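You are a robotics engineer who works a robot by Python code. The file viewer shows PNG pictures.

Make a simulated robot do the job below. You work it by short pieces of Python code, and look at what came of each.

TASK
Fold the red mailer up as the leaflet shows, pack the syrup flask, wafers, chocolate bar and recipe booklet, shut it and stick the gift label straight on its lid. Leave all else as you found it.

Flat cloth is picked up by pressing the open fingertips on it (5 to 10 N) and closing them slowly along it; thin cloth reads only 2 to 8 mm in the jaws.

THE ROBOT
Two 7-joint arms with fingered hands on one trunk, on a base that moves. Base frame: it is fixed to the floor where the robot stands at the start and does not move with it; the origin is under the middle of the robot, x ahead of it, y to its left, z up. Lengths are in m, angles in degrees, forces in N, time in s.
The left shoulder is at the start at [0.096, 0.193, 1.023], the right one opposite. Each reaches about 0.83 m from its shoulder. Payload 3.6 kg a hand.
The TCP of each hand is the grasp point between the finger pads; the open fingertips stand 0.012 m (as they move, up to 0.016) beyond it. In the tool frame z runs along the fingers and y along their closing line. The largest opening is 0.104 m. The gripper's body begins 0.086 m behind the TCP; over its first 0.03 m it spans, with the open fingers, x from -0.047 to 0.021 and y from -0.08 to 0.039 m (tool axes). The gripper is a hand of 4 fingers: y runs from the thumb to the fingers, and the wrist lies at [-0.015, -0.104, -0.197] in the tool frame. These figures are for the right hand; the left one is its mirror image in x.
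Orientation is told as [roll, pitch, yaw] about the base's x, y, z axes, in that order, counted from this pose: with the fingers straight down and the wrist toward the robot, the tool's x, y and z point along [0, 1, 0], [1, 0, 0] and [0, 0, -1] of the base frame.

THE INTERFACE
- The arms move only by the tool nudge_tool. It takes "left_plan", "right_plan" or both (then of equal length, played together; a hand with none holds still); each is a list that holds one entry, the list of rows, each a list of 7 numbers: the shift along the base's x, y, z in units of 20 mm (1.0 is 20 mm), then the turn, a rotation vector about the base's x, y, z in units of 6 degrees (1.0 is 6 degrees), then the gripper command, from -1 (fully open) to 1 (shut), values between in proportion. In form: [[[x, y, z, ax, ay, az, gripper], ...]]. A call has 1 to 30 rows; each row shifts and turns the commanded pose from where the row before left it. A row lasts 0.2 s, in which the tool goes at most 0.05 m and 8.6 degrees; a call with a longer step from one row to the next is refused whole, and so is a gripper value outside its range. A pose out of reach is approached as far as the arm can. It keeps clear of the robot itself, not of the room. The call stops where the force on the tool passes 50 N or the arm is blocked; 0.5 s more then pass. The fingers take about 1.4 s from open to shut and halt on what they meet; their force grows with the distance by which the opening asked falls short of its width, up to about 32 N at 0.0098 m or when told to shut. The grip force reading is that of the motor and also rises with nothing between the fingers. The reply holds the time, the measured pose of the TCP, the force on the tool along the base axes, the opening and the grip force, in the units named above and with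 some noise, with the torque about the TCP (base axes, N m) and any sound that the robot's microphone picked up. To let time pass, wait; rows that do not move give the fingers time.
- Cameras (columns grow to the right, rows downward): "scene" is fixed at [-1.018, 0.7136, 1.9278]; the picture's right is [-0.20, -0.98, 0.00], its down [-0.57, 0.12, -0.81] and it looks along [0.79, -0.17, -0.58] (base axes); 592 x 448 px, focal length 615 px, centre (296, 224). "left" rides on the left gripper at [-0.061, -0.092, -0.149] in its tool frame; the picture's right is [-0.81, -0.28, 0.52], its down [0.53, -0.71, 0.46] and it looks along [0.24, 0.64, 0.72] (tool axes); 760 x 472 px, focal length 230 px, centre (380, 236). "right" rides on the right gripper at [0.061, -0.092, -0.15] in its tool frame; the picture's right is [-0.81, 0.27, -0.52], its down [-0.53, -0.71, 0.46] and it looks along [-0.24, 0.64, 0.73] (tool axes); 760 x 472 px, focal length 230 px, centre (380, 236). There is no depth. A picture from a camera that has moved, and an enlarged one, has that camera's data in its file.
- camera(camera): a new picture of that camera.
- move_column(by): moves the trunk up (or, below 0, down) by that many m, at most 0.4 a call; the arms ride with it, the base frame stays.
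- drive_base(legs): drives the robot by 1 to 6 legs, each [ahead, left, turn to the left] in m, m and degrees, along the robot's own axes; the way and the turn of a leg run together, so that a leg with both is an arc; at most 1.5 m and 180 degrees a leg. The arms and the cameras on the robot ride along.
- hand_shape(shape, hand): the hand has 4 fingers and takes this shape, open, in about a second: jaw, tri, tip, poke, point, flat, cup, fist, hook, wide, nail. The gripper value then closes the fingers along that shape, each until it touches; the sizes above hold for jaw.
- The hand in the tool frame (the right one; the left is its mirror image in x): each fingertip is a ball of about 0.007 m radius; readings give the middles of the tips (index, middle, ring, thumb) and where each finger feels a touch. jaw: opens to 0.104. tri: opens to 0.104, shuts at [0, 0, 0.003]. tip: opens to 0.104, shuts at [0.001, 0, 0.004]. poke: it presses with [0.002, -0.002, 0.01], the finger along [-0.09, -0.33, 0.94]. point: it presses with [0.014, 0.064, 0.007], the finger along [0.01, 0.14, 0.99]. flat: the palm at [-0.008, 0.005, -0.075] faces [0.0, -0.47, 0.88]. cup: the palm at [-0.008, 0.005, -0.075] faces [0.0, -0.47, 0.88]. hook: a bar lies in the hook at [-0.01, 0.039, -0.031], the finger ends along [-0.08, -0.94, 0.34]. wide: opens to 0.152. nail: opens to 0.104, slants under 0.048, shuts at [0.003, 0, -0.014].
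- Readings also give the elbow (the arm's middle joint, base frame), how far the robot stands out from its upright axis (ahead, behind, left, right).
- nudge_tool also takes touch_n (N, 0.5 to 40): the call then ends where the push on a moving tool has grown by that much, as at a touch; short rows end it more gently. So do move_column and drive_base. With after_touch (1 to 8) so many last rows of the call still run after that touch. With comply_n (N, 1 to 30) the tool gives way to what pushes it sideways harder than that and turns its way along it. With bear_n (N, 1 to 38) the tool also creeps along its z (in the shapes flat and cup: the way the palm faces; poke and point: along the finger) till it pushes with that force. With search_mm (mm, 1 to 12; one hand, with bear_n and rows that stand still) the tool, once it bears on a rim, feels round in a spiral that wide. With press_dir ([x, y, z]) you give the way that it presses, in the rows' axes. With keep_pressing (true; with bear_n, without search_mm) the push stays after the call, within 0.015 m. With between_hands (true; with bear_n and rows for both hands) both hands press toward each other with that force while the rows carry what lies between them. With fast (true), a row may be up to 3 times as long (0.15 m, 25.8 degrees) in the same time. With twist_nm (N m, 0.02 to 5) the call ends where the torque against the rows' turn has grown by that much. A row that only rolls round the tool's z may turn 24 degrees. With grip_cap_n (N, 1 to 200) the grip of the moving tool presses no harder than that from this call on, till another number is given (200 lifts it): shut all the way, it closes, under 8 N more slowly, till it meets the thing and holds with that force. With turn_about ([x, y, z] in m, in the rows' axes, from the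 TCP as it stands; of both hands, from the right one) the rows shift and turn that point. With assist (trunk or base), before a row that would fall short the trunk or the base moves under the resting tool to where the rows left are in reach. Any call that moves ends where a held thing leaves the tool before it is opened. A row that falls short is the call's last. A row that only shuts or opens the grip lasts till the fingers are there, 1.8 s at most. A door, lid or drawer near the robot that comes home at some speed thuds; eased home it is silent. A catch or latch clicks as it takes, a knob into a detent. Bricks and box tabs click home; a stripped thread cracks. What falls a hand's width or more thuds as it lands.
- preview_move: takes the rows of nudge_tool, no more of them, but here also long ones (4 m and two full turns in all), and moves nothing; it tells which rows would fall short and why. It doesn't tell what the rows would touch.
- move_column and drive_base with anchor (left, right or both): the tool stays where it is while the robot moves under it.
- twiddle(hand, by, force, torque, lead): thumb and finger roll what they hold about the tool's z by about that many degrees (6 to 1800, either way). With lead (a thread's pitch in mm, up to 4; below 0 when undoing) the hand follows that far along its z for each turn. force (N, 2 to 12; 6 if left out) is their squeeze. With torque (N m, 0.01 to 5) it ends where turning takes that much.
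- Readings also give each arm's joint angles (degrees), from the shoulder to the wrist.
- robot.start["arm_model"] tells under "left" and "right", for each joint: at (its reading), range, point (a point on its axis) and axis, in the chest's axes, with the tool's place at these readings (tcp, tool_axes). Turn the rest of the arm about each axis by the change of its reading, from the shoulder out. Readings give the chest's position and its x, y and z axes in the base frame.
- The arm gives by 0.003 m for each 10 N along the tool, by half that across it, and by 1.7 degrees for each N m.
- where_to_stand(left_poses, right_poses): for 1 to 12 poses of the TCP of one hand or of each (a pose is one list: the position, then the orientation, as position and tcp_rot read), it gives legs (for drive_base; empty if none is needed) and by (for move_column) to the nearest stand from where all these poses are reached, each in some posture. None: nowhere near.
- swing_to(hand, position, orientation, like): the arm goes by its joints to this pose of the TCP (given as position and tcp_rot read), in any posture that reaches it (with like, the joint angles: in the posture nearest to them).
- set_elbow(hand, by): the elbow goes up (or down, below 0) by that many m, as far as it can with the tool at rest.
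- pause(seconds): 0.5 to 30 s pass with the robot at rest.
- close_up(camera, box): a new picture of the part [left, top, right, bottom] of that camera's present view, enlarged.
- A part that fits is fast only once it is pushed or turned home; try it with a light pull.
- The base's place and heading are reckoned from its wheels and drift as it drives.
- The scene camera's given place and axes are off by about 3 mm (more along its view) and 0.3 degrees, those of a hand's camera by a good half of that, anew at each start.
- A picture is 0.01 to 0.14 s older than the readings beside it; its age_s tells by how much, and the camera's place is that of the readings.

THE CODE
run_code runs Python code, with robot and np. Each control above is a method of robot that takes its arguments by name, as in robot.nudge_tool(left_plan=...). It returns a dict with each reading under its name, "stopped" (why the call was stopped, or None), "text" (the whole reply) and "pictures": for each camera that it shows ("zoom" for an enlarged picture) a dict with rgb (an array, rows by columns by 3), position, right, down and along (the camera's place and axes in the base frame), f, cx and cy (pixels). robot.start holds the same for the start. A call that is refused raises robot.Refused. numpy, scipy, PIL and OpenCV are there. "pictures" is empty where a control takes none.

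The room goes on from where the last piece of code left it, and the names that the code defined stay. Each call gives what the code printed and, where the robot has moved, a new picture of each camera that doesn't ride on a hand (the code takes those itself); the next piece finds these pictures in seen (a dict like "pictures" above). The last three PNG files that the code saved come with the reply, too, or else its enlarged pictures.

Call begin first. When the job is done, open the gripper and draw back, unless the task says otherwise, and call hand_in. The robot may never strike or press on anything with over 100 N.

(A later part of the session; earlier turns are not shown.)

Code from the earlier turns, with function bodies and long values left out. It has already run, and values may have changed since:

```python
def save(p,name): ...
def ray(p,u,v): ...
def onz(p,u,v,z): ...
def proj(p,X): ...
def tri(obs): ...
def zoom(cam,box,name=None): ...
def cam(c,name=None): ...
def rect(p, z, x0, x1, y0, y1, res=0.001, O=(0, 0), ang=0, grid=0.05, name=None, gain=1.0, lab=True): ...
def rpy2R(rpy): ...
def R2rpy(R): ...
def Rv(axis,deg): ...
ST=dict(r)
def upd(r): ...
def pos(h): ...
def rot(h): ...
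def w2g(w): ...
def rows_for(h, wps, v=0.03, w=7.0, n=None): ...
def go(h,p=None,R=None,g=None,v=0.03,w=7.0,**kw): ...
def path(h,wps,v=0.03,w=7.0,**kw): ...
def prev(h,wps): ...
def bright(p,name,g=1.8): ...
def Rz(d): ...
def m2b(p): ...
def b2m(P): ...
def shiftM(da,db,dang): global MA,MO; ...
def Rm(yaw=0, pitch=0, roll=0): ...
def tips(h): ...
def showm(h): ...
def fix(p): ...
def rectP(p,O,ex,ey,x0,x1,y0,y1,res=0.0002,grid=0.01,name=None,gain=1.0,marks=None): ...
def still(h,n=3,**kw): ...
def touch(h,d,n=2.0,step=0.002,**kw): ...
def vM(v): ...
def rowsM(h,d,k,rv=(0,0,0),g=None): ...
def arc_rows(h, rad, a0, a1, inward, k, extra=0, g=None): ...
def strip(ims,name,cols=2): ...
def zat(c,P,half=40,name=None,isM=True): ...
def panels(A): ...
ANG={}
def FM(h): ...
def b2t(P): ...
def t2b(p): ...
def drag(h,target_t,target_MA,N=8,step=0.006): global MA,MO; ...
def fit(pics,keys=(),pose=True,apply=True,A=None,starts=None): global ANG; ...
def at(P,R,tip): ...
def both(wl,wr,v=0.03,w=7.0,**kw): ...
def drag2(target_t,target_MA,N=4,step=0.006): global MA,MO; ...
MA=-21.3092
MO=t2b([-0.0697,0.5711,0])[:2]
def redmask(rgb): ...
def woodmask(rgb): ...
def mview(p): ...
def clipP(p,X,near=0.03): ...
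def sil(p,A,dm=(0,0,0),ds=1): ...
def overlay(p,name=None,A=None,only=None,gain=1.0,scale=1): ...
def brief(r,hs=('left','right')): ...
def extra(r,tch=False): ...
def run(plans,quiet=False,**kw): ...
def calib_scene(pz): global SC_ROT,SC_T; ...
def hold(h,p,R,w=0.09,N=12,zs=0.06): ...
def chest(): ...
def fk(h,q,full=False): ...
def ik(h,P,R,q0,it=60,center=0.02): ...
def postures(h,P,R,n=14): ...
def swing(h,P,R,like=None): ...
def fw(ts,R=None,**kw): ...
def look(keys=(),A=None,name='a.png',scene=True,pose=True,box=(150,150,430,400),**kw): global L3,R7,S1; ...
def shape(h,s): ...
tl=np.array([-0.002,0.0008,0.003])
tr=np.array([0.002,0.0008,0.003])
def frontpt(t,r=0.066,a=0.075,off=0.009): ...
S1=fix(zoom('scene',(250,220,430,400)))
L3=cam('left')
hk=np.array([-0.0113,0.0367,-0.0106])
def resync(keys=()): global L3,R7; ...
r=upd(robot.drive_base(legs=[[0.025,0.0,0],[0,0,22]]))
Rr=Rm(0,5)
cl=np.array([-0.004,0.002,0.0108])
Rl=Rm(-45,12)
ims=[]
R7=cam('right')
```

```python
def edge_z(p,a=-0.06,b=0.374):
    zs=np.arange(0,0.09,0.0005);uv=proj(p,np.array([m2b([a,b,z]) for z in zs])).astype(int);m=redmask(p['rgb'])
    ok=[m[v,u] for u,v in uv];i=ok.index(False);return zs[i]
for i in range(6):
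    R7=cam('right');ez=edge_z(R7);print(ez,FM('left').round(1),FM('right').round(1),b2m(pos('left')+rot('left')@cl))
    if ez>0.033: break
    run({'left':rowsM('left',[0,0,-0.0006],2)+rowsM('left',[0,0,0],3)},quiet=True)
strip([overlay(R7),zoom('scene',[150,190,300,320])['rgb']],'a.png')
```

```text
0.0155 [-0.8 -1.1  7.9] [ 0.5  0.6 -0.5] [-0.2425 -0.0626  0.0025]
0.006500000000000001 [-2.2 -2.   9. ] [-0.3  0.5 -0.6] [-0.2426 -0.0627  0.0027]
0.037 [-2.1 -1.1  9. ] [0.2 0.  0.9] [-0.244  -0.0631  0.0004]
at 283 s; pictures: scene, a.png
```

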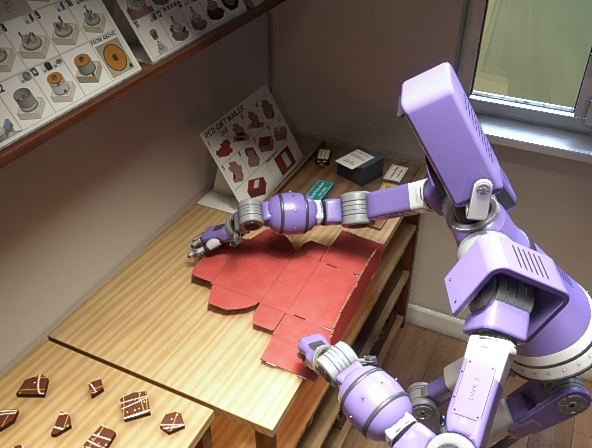

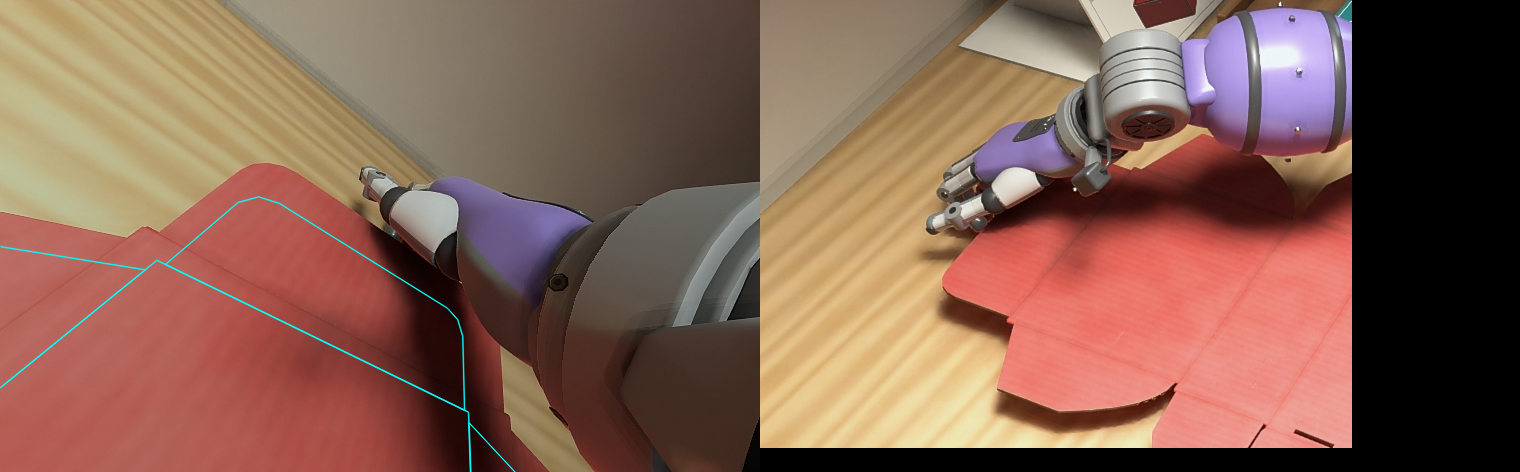

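```python
go('right',pos('right')+vM([0,-0.031,0]),v=0.004);showm('right')
go('right',pos('right')+vM([0,0,0.008]),v=0.004,quiet=True)
go('left',pos('left')+[0,0,0.008],v=0.002,quiet=True)
go('left',m2b([-0.27,-0.03,0.11]),Rm(-30,0),quiet=True)
shape('left','jaw')
R7=cam('right');print(edge_z(R7))
L3=cam('left');fit([L3],keys=['b'],A={'f':100.5,'b':5})
hold('left',[-0.243,0.015],Rm(-25),0.06,22,zs=0.06);showm('left')
look(None,box=(130,170,400,400))
```

```text
t=285.3 stopped=None
 right M=[ 0.0097  0.3304 -0.0001] rpy=[-0.2, -4.8, 55.4] FM=[ 2.4  1.3 -0.5] w=0.04 gf=0.0
 left_touch: [[-0.0053, 0.0036, 0.0111], -, -, -] | right_touch: [[0.0097, 0.0444, -0.0313], -, [-0.0298, 0.0441, -0.0308], -]
right M pos [ 0.0097  0.3304 -0.0001] tips
 [[ 0.0014  0.3616  0.0204]
 [ 0.0209  0.3661  0.0136]
 [ 0.0383  0.3602  0.0177]
 [-0.0413  0.3751  0.0454]]
0.038
fit [-0.0011 -0.0031 -0.4893] {'b': np.float64(7.3)} -0.893
t=294.9 stopped=None
 left M=[-0.2413  0.0143  0.0143] rpy=[0.3, -0.2, 29.9] FM=[-1.  -2.8 23.2] w=0.0612 gf=0.0
 left_touch: [[-0.0106, 0.0392, 0.0117], [0.008, 0.0362, 0.0125], -, [-0.0038, -0.0428, 0.0116]] | right_touch: [[0.0087, 0.0407, -0.0258], -, -, -]
left M pos [-0.2413  0.0143  0.0143] tips
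 [[-0.2212  0.0447  0.0098]
 [-0.2359  0.0527  0.011 ]
 [-0.2503  0.0612  0.0137]
 [-0.2569 -0.0196  0.0113]]
T [-0.1033  0.394  -0.    ] 1.6
at 295 s; pictures: scene, a.png
```

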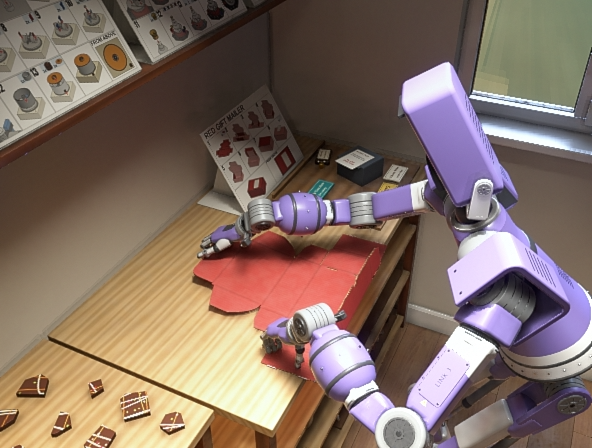

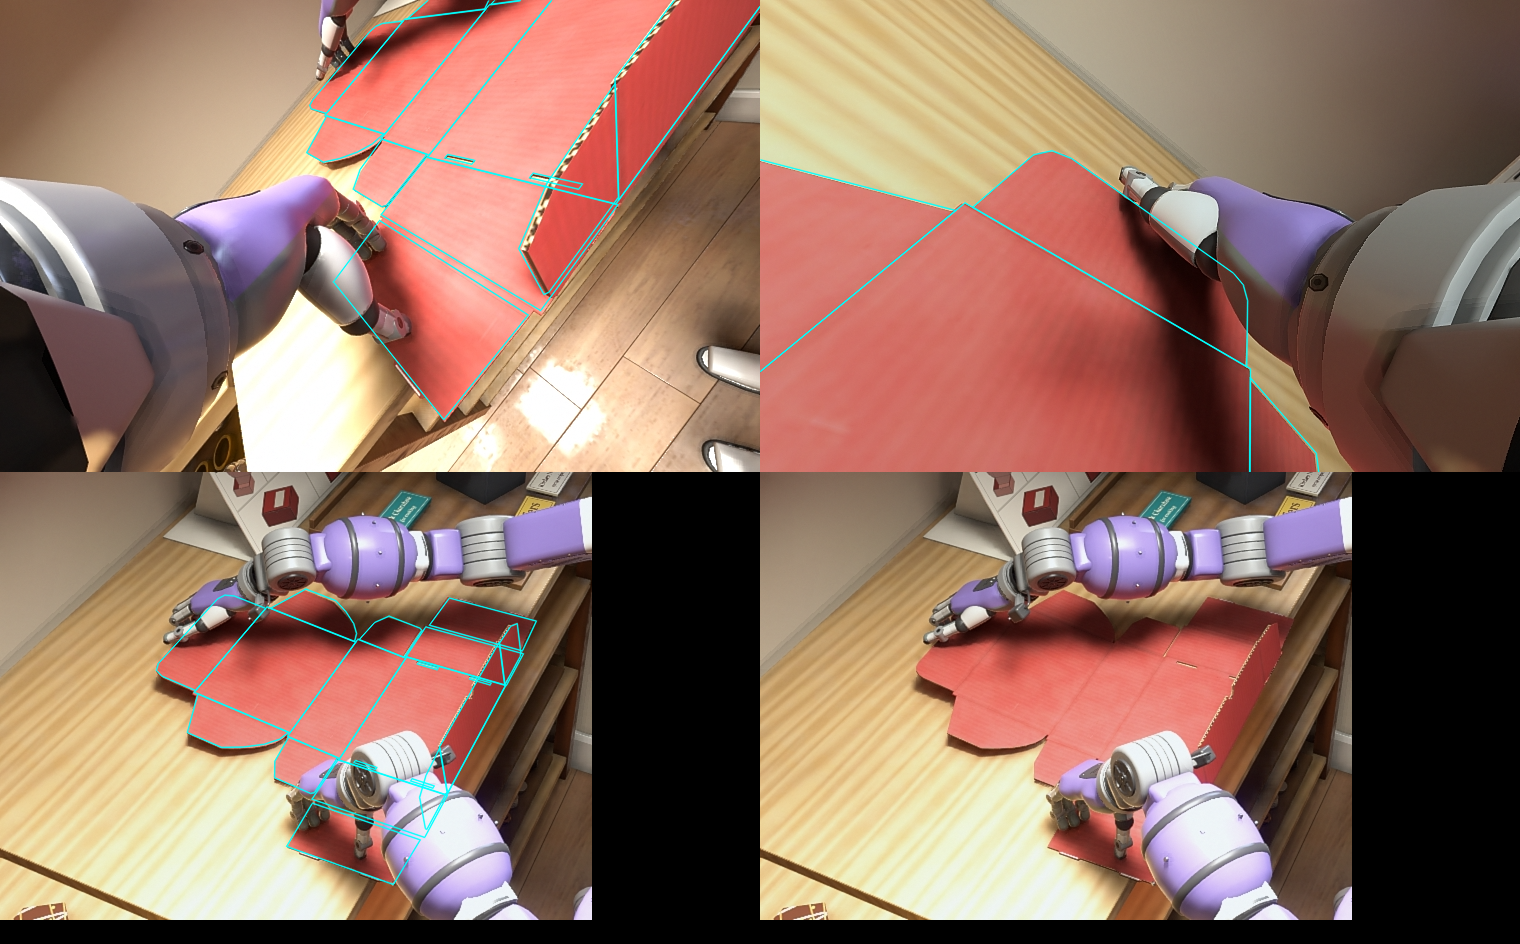

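```python
E=np.array([-0.01,0.043,-0.027])
e0=b2m(pos('right')+rot('right')@E);print(e0,np.hypot(e0[1]-0.0765,e0[2]-0.0015),np.degrees(np.arctan2(e0[2]-0.0015,e0[1]-0.0765)))
def backwp(psi,rad=None):
    rad=np.interp(psi,[7,20,40,100,150],[0.298,0.297,0.294,0.293,0.29]) if rad is None else rad
    pt=np.interp(psi,[7,65,100],[5,40,45]);R=Rm(0,pt);t=np.radians(psi)
    return (at([e0[0],0.0765+rad*np.cos(t),0.0015+rad*np.sin(t)],R,E),R,None)
r=prev('right',[backwp(p) for p in range(10,66,5)])
ims=[]
if 'every row' in r['text']:
  for p0,p1 in((10,25),(28,43),(46,64)):
    r=run({'right':rows_for('right',[backwp(p) for p in range(p0,p1+1,3)],0.016)+rowsM('right',[0,0,0],3)})
    z=fix(zoom('scene',(130,120,400,400)));fit([z],keys=['b','lid'],pose=False,A={'f':100.5,'b':p1-12,'lid':15,'tuck':3});ims.append(overlay(z))
    if np.linalg.norm(FM('right'))>6 or not any(r.get('right_touch') or []): break
strip(ims+[overlay(cam('left'))],'a.png')
```

```text
[0.0173 0.3721 0.0403] 0.2981151459851747 7.485701679140317
every row is in reach
right fingertips at the last pose, as now bent (base frame): [[0.268, 0.543, 1.052], [0.288, 0.537, 1.05], [0.298, 0.522, 1.049], [0.231, 0.563, 1.081]]
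t=297.9 stopped=None
 right M=[0.0062 0.3131 0.0877] rpy=[0.4, -16.0, 54.8] FM=[ 0.7  1.1 -1.2] w=0.04 gf=0.1
 left_touch: [[-0.0099, 0.0391, 0.0119], [0.0079, 0.0371, 0.0116], -, [-0.0035, -0.043, 0.0121]] | right_touch: [[0.0086, 0.041, -0.0263], -, -, -]
fit [0 0 0] {'b': np.float64(12.2), 'lid': np.float64(15.3)} -0.774
t=300.4 stopped=None
 right M=[0.0069 0.2664 0.1575] rpy=[-0.2, -26.6, 55.0] FM=[-0.2  1.6 -0.2] w=0.04 gf=0.1
 left_touch: [[-0.0093, 0.04, 0.0122], [0.0076, 0.0365, 0.0113], -, [-0.0043, -0.0415, 0.0111]] | right_touch: [[0.0078, 0.0314, -0.0235], -, [-0.0295, 0.0292, -0.0226], -]
fit [0 0 0] {'b': np.float64(24.5), 'lid': np.float64(24.4)} -0.787
t=302.6 stopped=None
 right M=[0.0079 0.1881 0.2178] rpy=[-0.2, -39.4, 55.0] FM=[-0.5  0.9  0. ] w=0.0401 gf=0.1
 left_touch: [[-0.0098, 0.0405, 0.011], [0.0076, 0.0358, 0.0117], -, [-0.0041, -0.0422, 0.0107]] | right_touch: [-, -, [-0.0278, 0.0283, -0.0208], -]
fit [0 0 0] {'b': np.float64(45.6), 'lid': np.float64(25.6)} -0.772
at 303 s; pictures: scene, a.png
```

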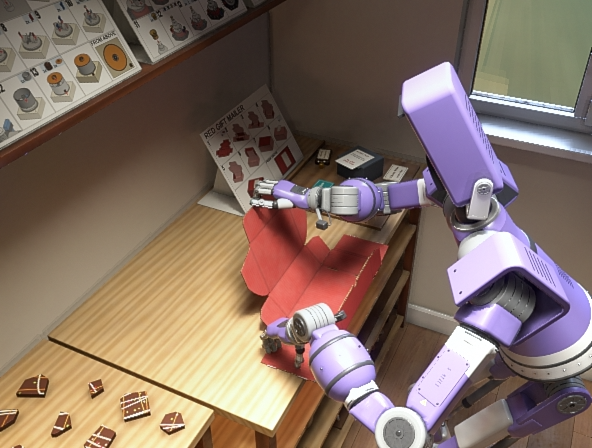

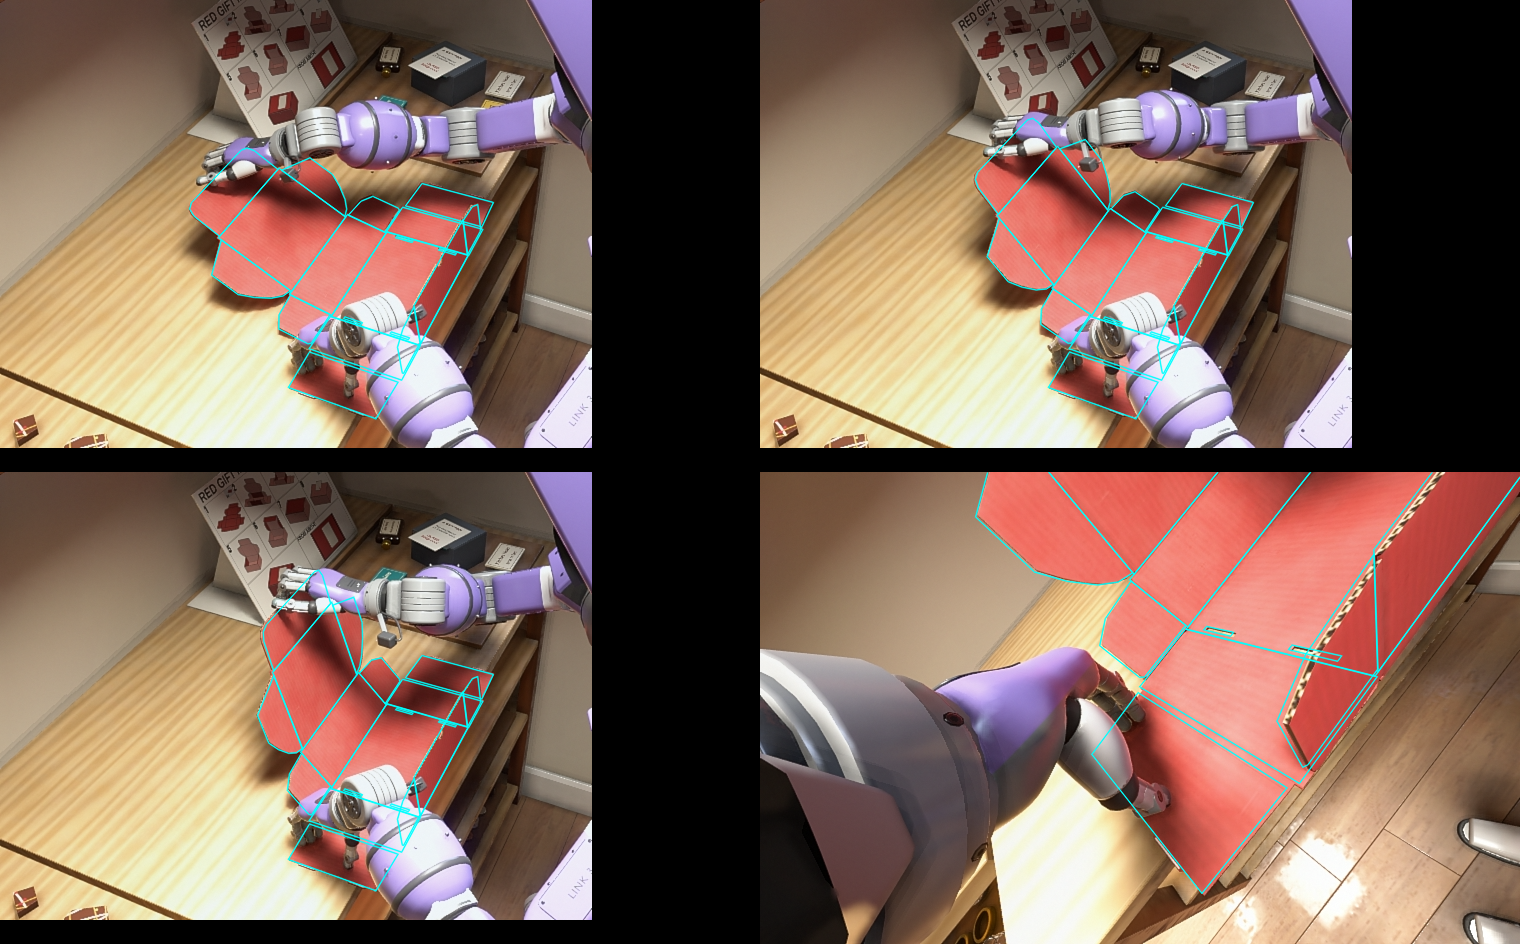

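```python
r=upd(robot.drive_base(legs=[[-0.05,0,-22]],anchor='both'));brief(r);print(r['robot x, y, heading'],b2m([*r['robot x, y, heading'][:2],0.8]))
if not r['stopped']:
    r=upd(robot.drive_base(legs=[[-0.12,0,0]],anchor='both'));brief(r);print(r['robot x, y, heading'],b2m([*r['robot x, y, heading'][:2],0.8]))
L3=cam('left');fit([L3],keys=['b','lid'])
z=fix(zoom('scene',(130,120,400,400)))
strip([overlay(L3),overlay(z),overlay(cam('right'))],'a.png')
print(b2m(pos('right')+rot('right')@E),ST['left_joint angles'],ST['right_joint angles'])
```

```text
t=306.8 stopped=None
 left M=[-0.236   0.0186  0.0138] rpy=[0.6, -0.4, 28.9] FM=[-1.9 -0.4 22.3] w=0.0591 gf=0.8
 right M=[0.0157 0.1872 0.2173] rpy=[-0.3, -39.4, 54.0] FM=[-0.4  0.4  0.3] w=0.04 gf=0.1
 left_touch: [[-0.0087, 0.0402, 0.0108], [0.0066, 0.0347, 0.0121], -, [-0.0028, -0.0432, 0.0113]] | right_touch: [-, -, [-0.028, 0.0277, -0.0207], -]
[-0.1133, -0.0032, 53.8] [ 0.0014 -0.4646  0.    ]
t=310.0 stopped=None
 left M=[-0.2379  0.02    0.0147] rpy=[0.3, -0.4, 28.9] FM=[-1.1 -2.1 21.4] w=0.0591 gf=0.5
 right M=[0.0143 0.1904 0.2189] rpy=[-0.5, -39.6, 54.2] FM=[-0.   0.7 -0.7] w=0.04 gf=0.2
 left_touch: [[-0.0087, 0.0391, 0.0116], [0.0072, 0.035, 0.0117], -, [-0.0024, -0.043, 0.0113]] | right_touch: [-, -, [-0.0274, 0.0275, -0.0212], -]
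[-0.1809, -0.0957, 54.2] [-0.0005 -0.5792  0.    ]
fit [ 0.0045 -0.0024 -1.0149] {'b': np.float64(46.4), 'lid': np.float64(26.1)} -0.889
[0.0161 0.2089 0.2672] [72.0, 47.1, -41.1, 89.6, 57.9, -60.6, 1.5] [93.5, 6.2, -49.5, 70.8, -7.4, -58.0, 53.2]
at 310 s; pictures: scene, a.png
```

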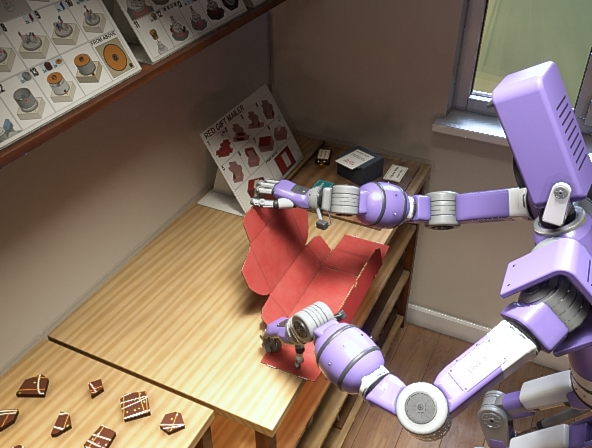

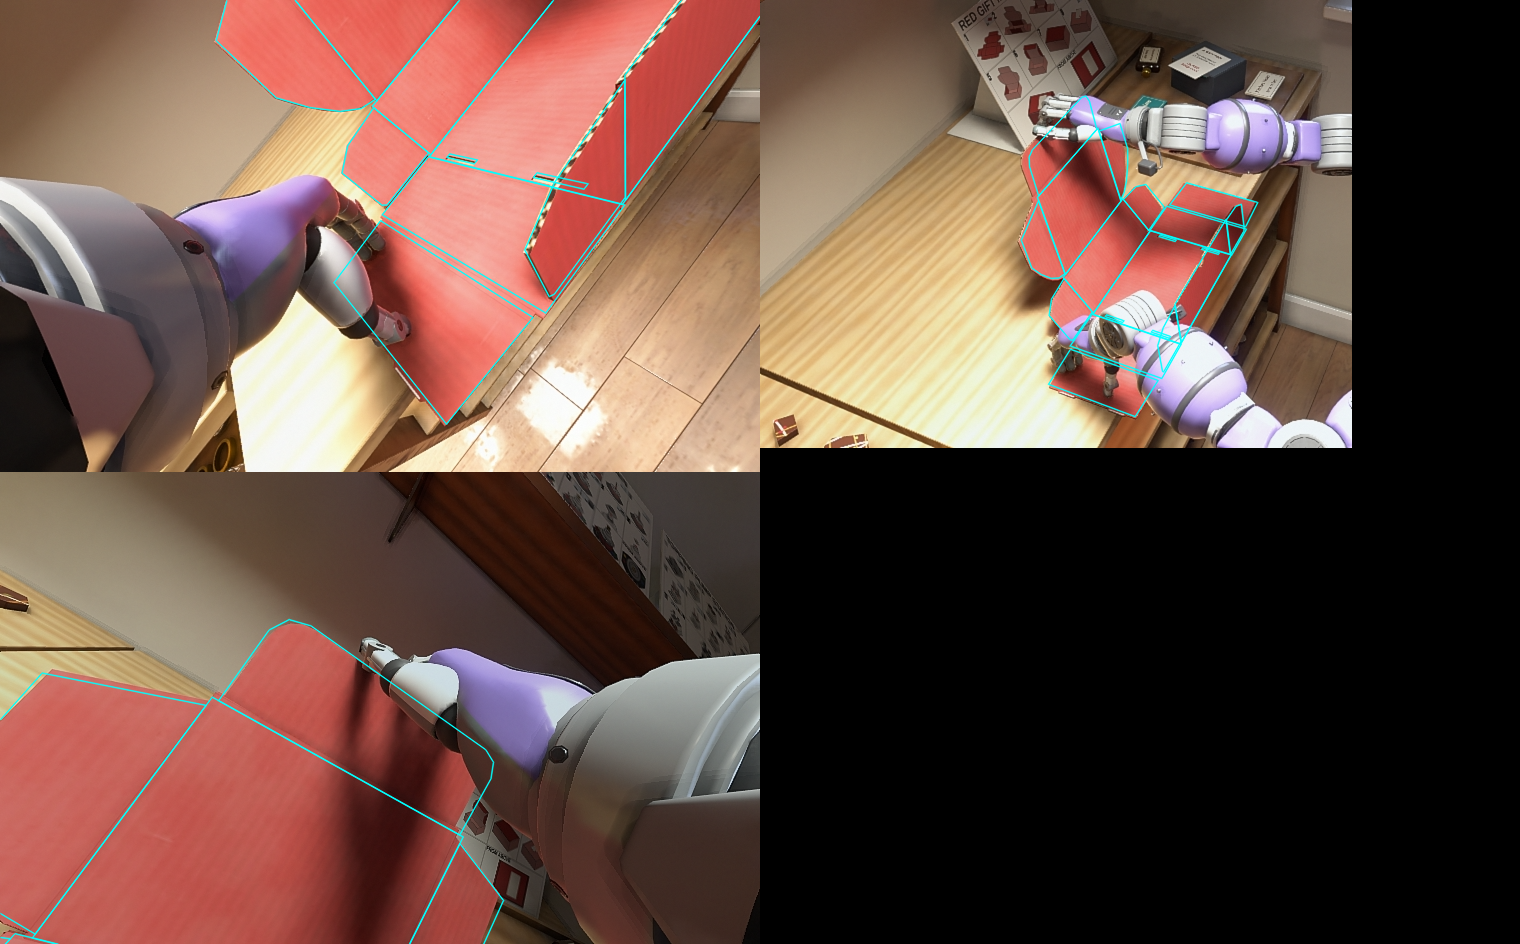

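```python
calib_scene(zoom('scene',[130,120,400,400]))
rg=np.array([-0.0287,0.0312,-0.0151])
g0=b2m(pos('right')+rot('right')@rg);r0=np.hypot(g0[1]-0.0765,g0[2]-0.0015);ps0=np.degrees(np.arctan2(g0[2]-0.0015,g0[1]-0.0765));print(g0,r0,ps0)
def backwp(psi):
    rad=np.interp(psi,[ps0,110,150],[r0,0.277,0.272]);pt=np.interp(psi,[ps0,100,150],[39.5,47,45]);R=Rm(0,pt);t=np.radians(psi)
    return (at([g0[0],0.0765+rad*np.cos(t),0.0015+rad*np.sin(t)],R,rg),R,None)
r=prev('right',[backwp(p) for p in range(66,151,6)])
ims=[]
if 'every row' in r['text']:
  for p0,p1 in((66,90),(93,114),(117,135)):
    r=run({'right':rows_for('right',[backwp(p) for p in range(p0,p1+1,3)],0.016)+rowsM('right',[0,0,0],3)})
    z=fix(zoom('scene',(160,120,430,400)));L3=cam('left');fit([z,L3],keys=['b','lid'],pose=False,A={'f':100.5,'b':p1-17,'lid':25,'tuck':3});ims.append(overlay(z))
    if np.linalg.norm(FM('right'))>6 or not any(r.get('right_touch') or []): break
strip(ims+[overlay(L3)],'a.png')
```

```text
fit [-0.003   0.0014  0.9384] {} -0.769
0.18193642915734887 [-0.0029  0.0035  0.    ]
[0.0349 0.2074 0.2506] 0.2814038883780119 62.28322993138796
every row is in reach
right fingertips at the last pose, as now bent (base frame): [[0.06, 0.246, 0.938], [0.079, 0.24, 0.938], [0.088, 0.224, 0.937], [0.021, 0.265, 0.967]]
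t=313.5 stopped=None
 right M=[0.0054 0.0648 0.2469] rpy=[0.2, -44.8, 54.0] FM=[ 0.3 -0.2 -0.1] w=0.04 gf=0.2
 left_touch: [[-0.0087, 0.0396, 0.0109], [0.007, 0.0347, 0.012], -, [-0.0023, -0.0433, 0.0104]] | right_touch: [-, -, [-0.0284, 0.0263, -0.0188], -]
fit [0 0 0] {'b': np.float64(75.9), 'lid': np.float64(22.1)} -0.804
t=315.9 stopped=None
 right M=[ 0.0071 -0.0465  0.2208] rpy=[-0.3, -46.8, 53.9] FM=[1.  1.2 0.3] w=0.04 gf=0.0
 left_touch: [[-0.0088, 0.0399, 0.0106], [0.007, 0.0352, 0.0125], -, [-0.0029, -0.0433, 0.0102]] | right_touch: [-, -, [-0.0278, 0.0262, -0.0168], -]
fit [0 0 0] {'b': np.float64(102.4), 'lid': np.float64(16.6)} -0.783
t=318.0 stopped=None
 right M=[ 0.0048 -0.1295  0.1607] rpy=[0.2, -45.3, 53.7] FM=[-0.1 -0.1  0.8] w=0.04 gf=0.0
 left_touch: [[-0.0086, 0.0403, 0.0117], [0.0073, 0.0351, 0.0121], -, [-0.0032, -0.0432, 0.0109]] | right_touch: [-, -, [-0.0279, 0.0251, -0.0148], -]
fit [0 0 0] {'b': np.float64(125.6), 'lid': np.float64(15.8)} -0.74
at 318 s; pictures: scene, a.png
```

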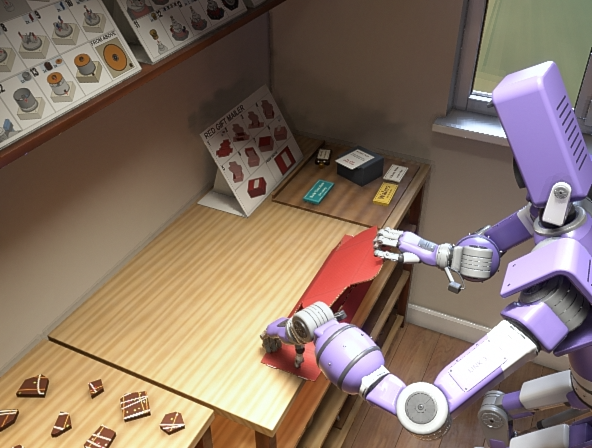

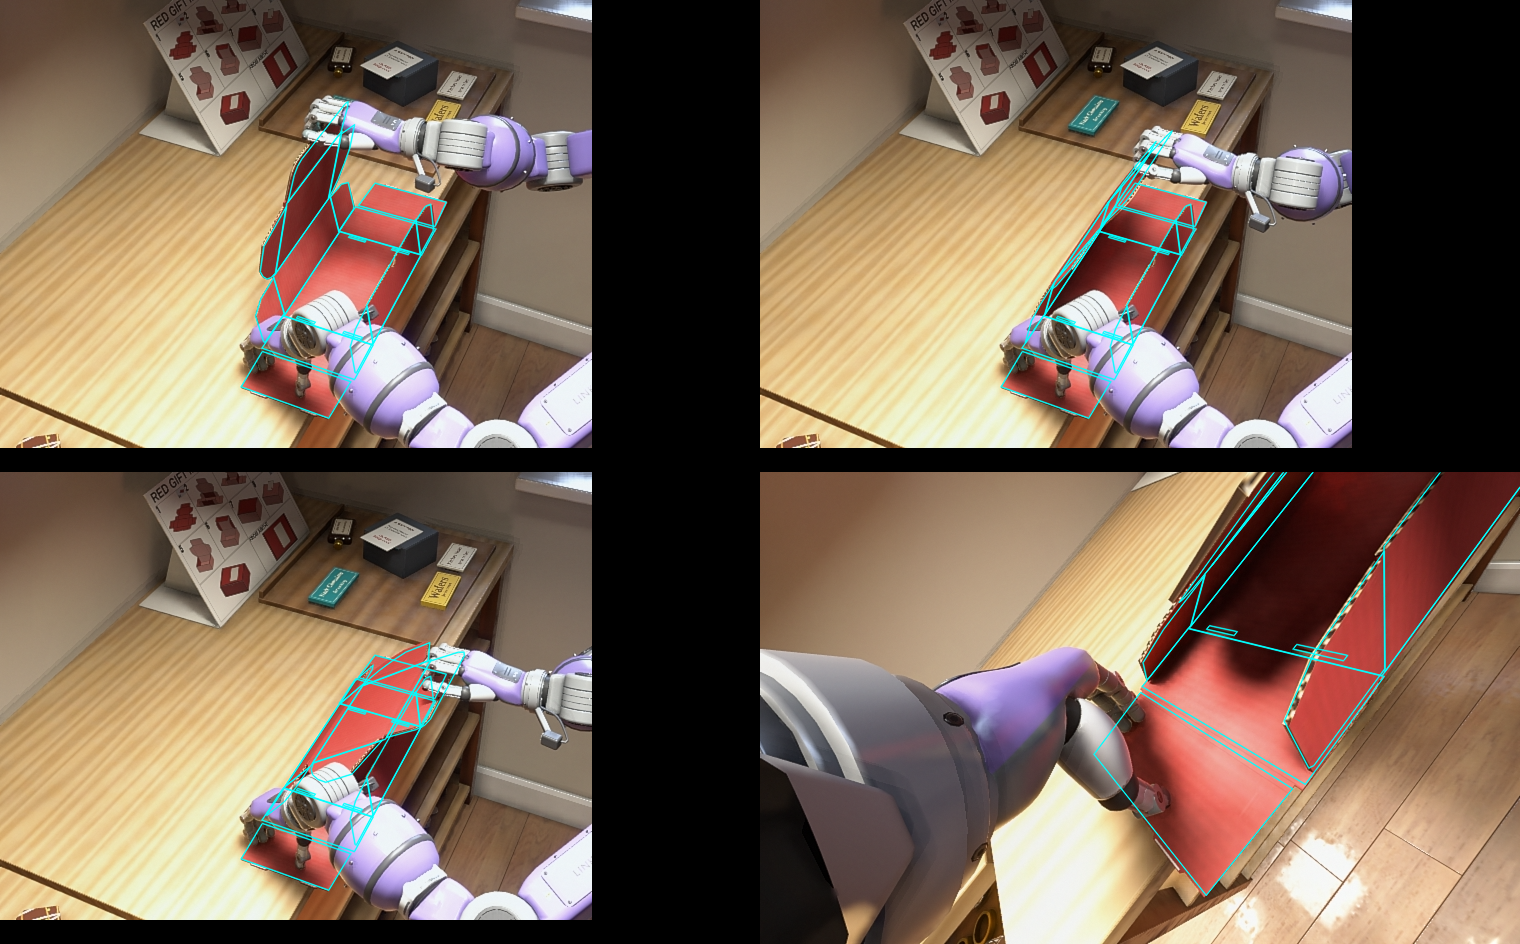

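```python
r=run({'right':rows_for('right',[backwp(p) for p in (138,140)],0.016)+rowsM('right',[0,0,0],5)})
i1=overlay(cam('left'),A={'f':100.5,'b':130,'lid':16})
path('right',[backwp(p) for p in range(137,100,-3)],0.016,quiet=True)
for p in(98,94,90,86,82):
    r=run({'right':rows_for('right',[backwp(p+2),backwp(p)],0.016)+rowsM('right',[0,0,0],2)},quiet=True)
    print(p,r.get('right_touch'))
    if not any(r.get('right_touch') or []): break
z=fix(zoom('scene',(160,120,430,400)));L3=cam('left');fit([z,L3],keys=['b','lid'],pose=False,A={'f':100.5,'b':88,'lid':5,'tuck':0})
strip([i1,overlay(z),overlay(L3),overlay(cam('right'))],'a.png')
```

```text
t=319.5 stopped=None
 right M=[ 0.0072 -0.1428  0.1455] rpy=[0.2, -45.4, 53.6] FM=[-0.3 -0.5  0.8] w=0.04 gf=0.1
 left_touch: [[-0.0092, 0.04, 0.0111], [0.0066, 0.0356, 0.0119], -, [-0.0034, -0.0429, 0.0112]] | right_touch: [-, -, [-0.0281, 0.025, -0.0144], -]
98 None
fit [0 0 0] {'b': np.float64(93.7), 'lid': np.float64(9.9)} -0.805
at 324 s; pictures: scene, a.png
```

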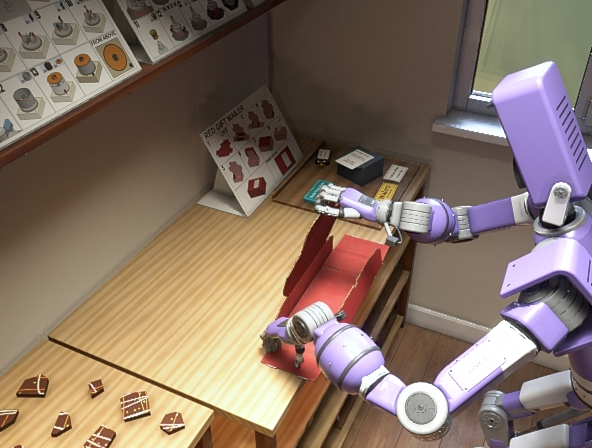

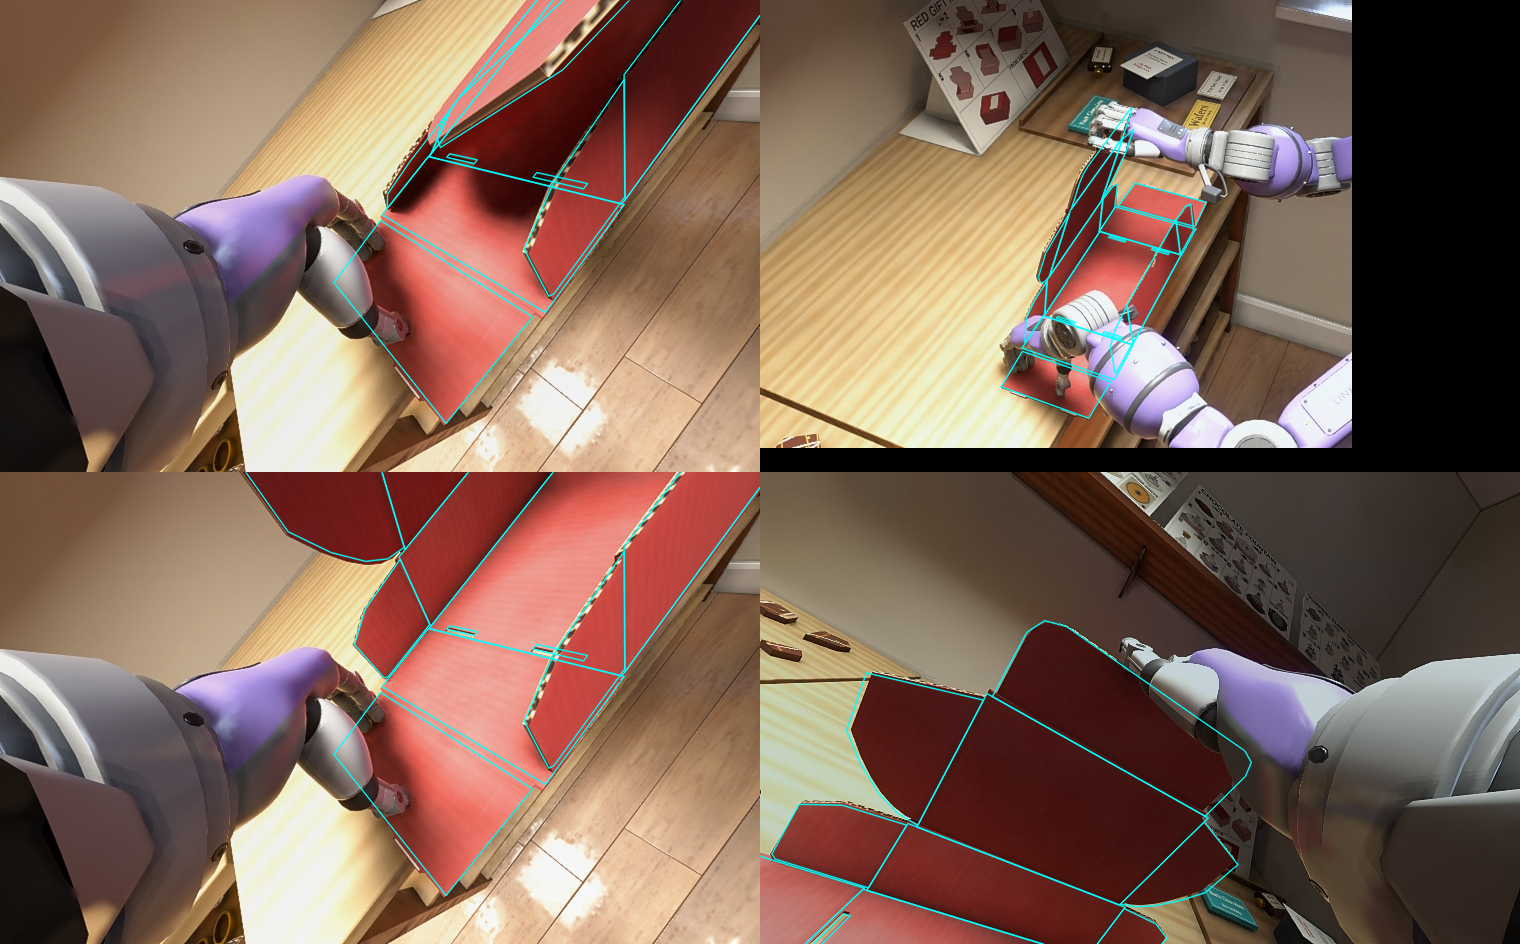

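```python
go('right',pos('right')+vM([0,0.002,0.045]),v=0.01,quiet=True)
go('right',m2b([0.06,-0.06,0.30]),Rm(5,50),quiet=True)
shape('right','poke')
def fitb(A=None,keys=('b','lid'),name='a.png',pose=False):
    global L3,R7,S1
    S1=fix(zoom('scene',(140,120,430,400)));L3=cam('left');R7=cam('right');AA=dict(ANG);AA.update(A or {})
    fit([S1,L3,R7],keys=list(keys),pose=pose,A=AA)
    if name: strip([overlay(L3),overlay(R7),overlay(S1)],name)
fitb()
def lidpush(psi,rad=0.275,a=0.02):
    t=np.radians(psi);R=Rm(5,55)
    return (at([a,0.0765+rad*np.cos(t)-0.009*np.sin(t),0.0015+rad*np.sin(t)+0.009*np.cos(t)],R,tr),R,None)
r=prev('right',[lidpush(p) for p in range(112,54,-6)])
```

```text
fit [0 0 0] {'b': np.float64(89.3), 'lid': np.float64(13.8)} -0.861
every row is in reach
right fingertips at the last pose, as now bent (base frame): [[0.297, 0.533, 1.04], [0.285, 0.49, 1.066], [0.294, 0.475, 1.068], [0.275, 0.502, 1.064]]
at 329 s; pictures: scene, a.png
```

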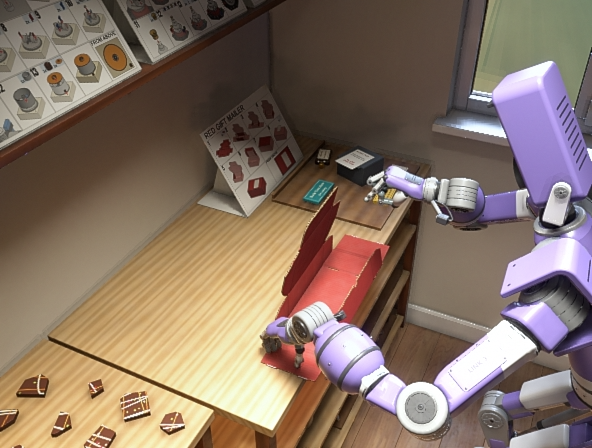

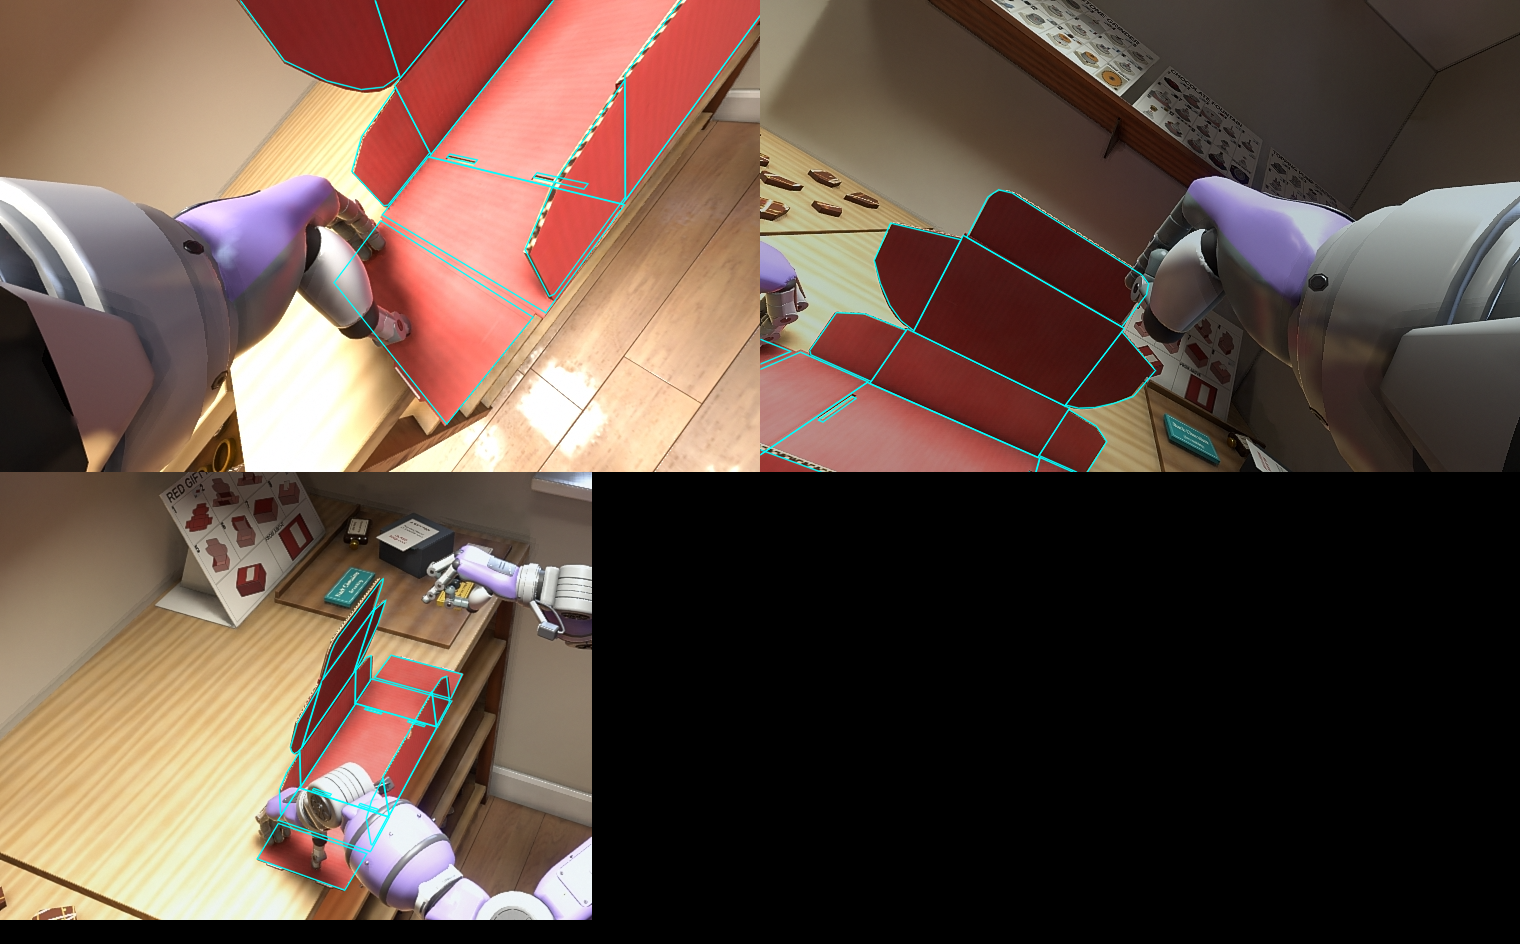

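```python
def pushback(pmin):
    go('right',*lidpush(110)[:2],quiet=True)
    run({'right':rows_for('right',[lidpush(p) for p in range(106,pmin-1,-3)]+[lidpush(pmin)],0.016)+rowsM('right',[0,0,0],4)})
    fitb({'b':pmin+3,'lid':-3},name='b.png')
    path('right',[lidpush(p) for p in range(pmin+3,113,3)],0.016,quiet=True)
    go('right',m2b([0.06,-0.06,0.30]),Rm(5,50),quiet=True);still('right',3,quiet=True)
    fitb({'b':86,'lid':8})
pushback(65)
```

```text
t=334.0 stopped=None
 right M=[0.0222 0.1798 0.258 ] rpy=[0.1, -55.2, 58.7] FM=[ 1.  -0.5 -0.5] w=0.0001 gf=0.0
 left_touch: [[-0.0103, 0.0396, 0.0112], [0.0072, 0.0346, 0.0122], -, [-0.0029, -0.0429, 0.0101]]
fit [0 0 0] {'b': np.float64(61.7), 'lid': np.float64(6.0)} -0.881
fit [0 0 0] {'b': np.float64(70.1), 'lid': np.float64(8.0)} -0.875
at 339 s; pictures: scene, b.png, a.png
```

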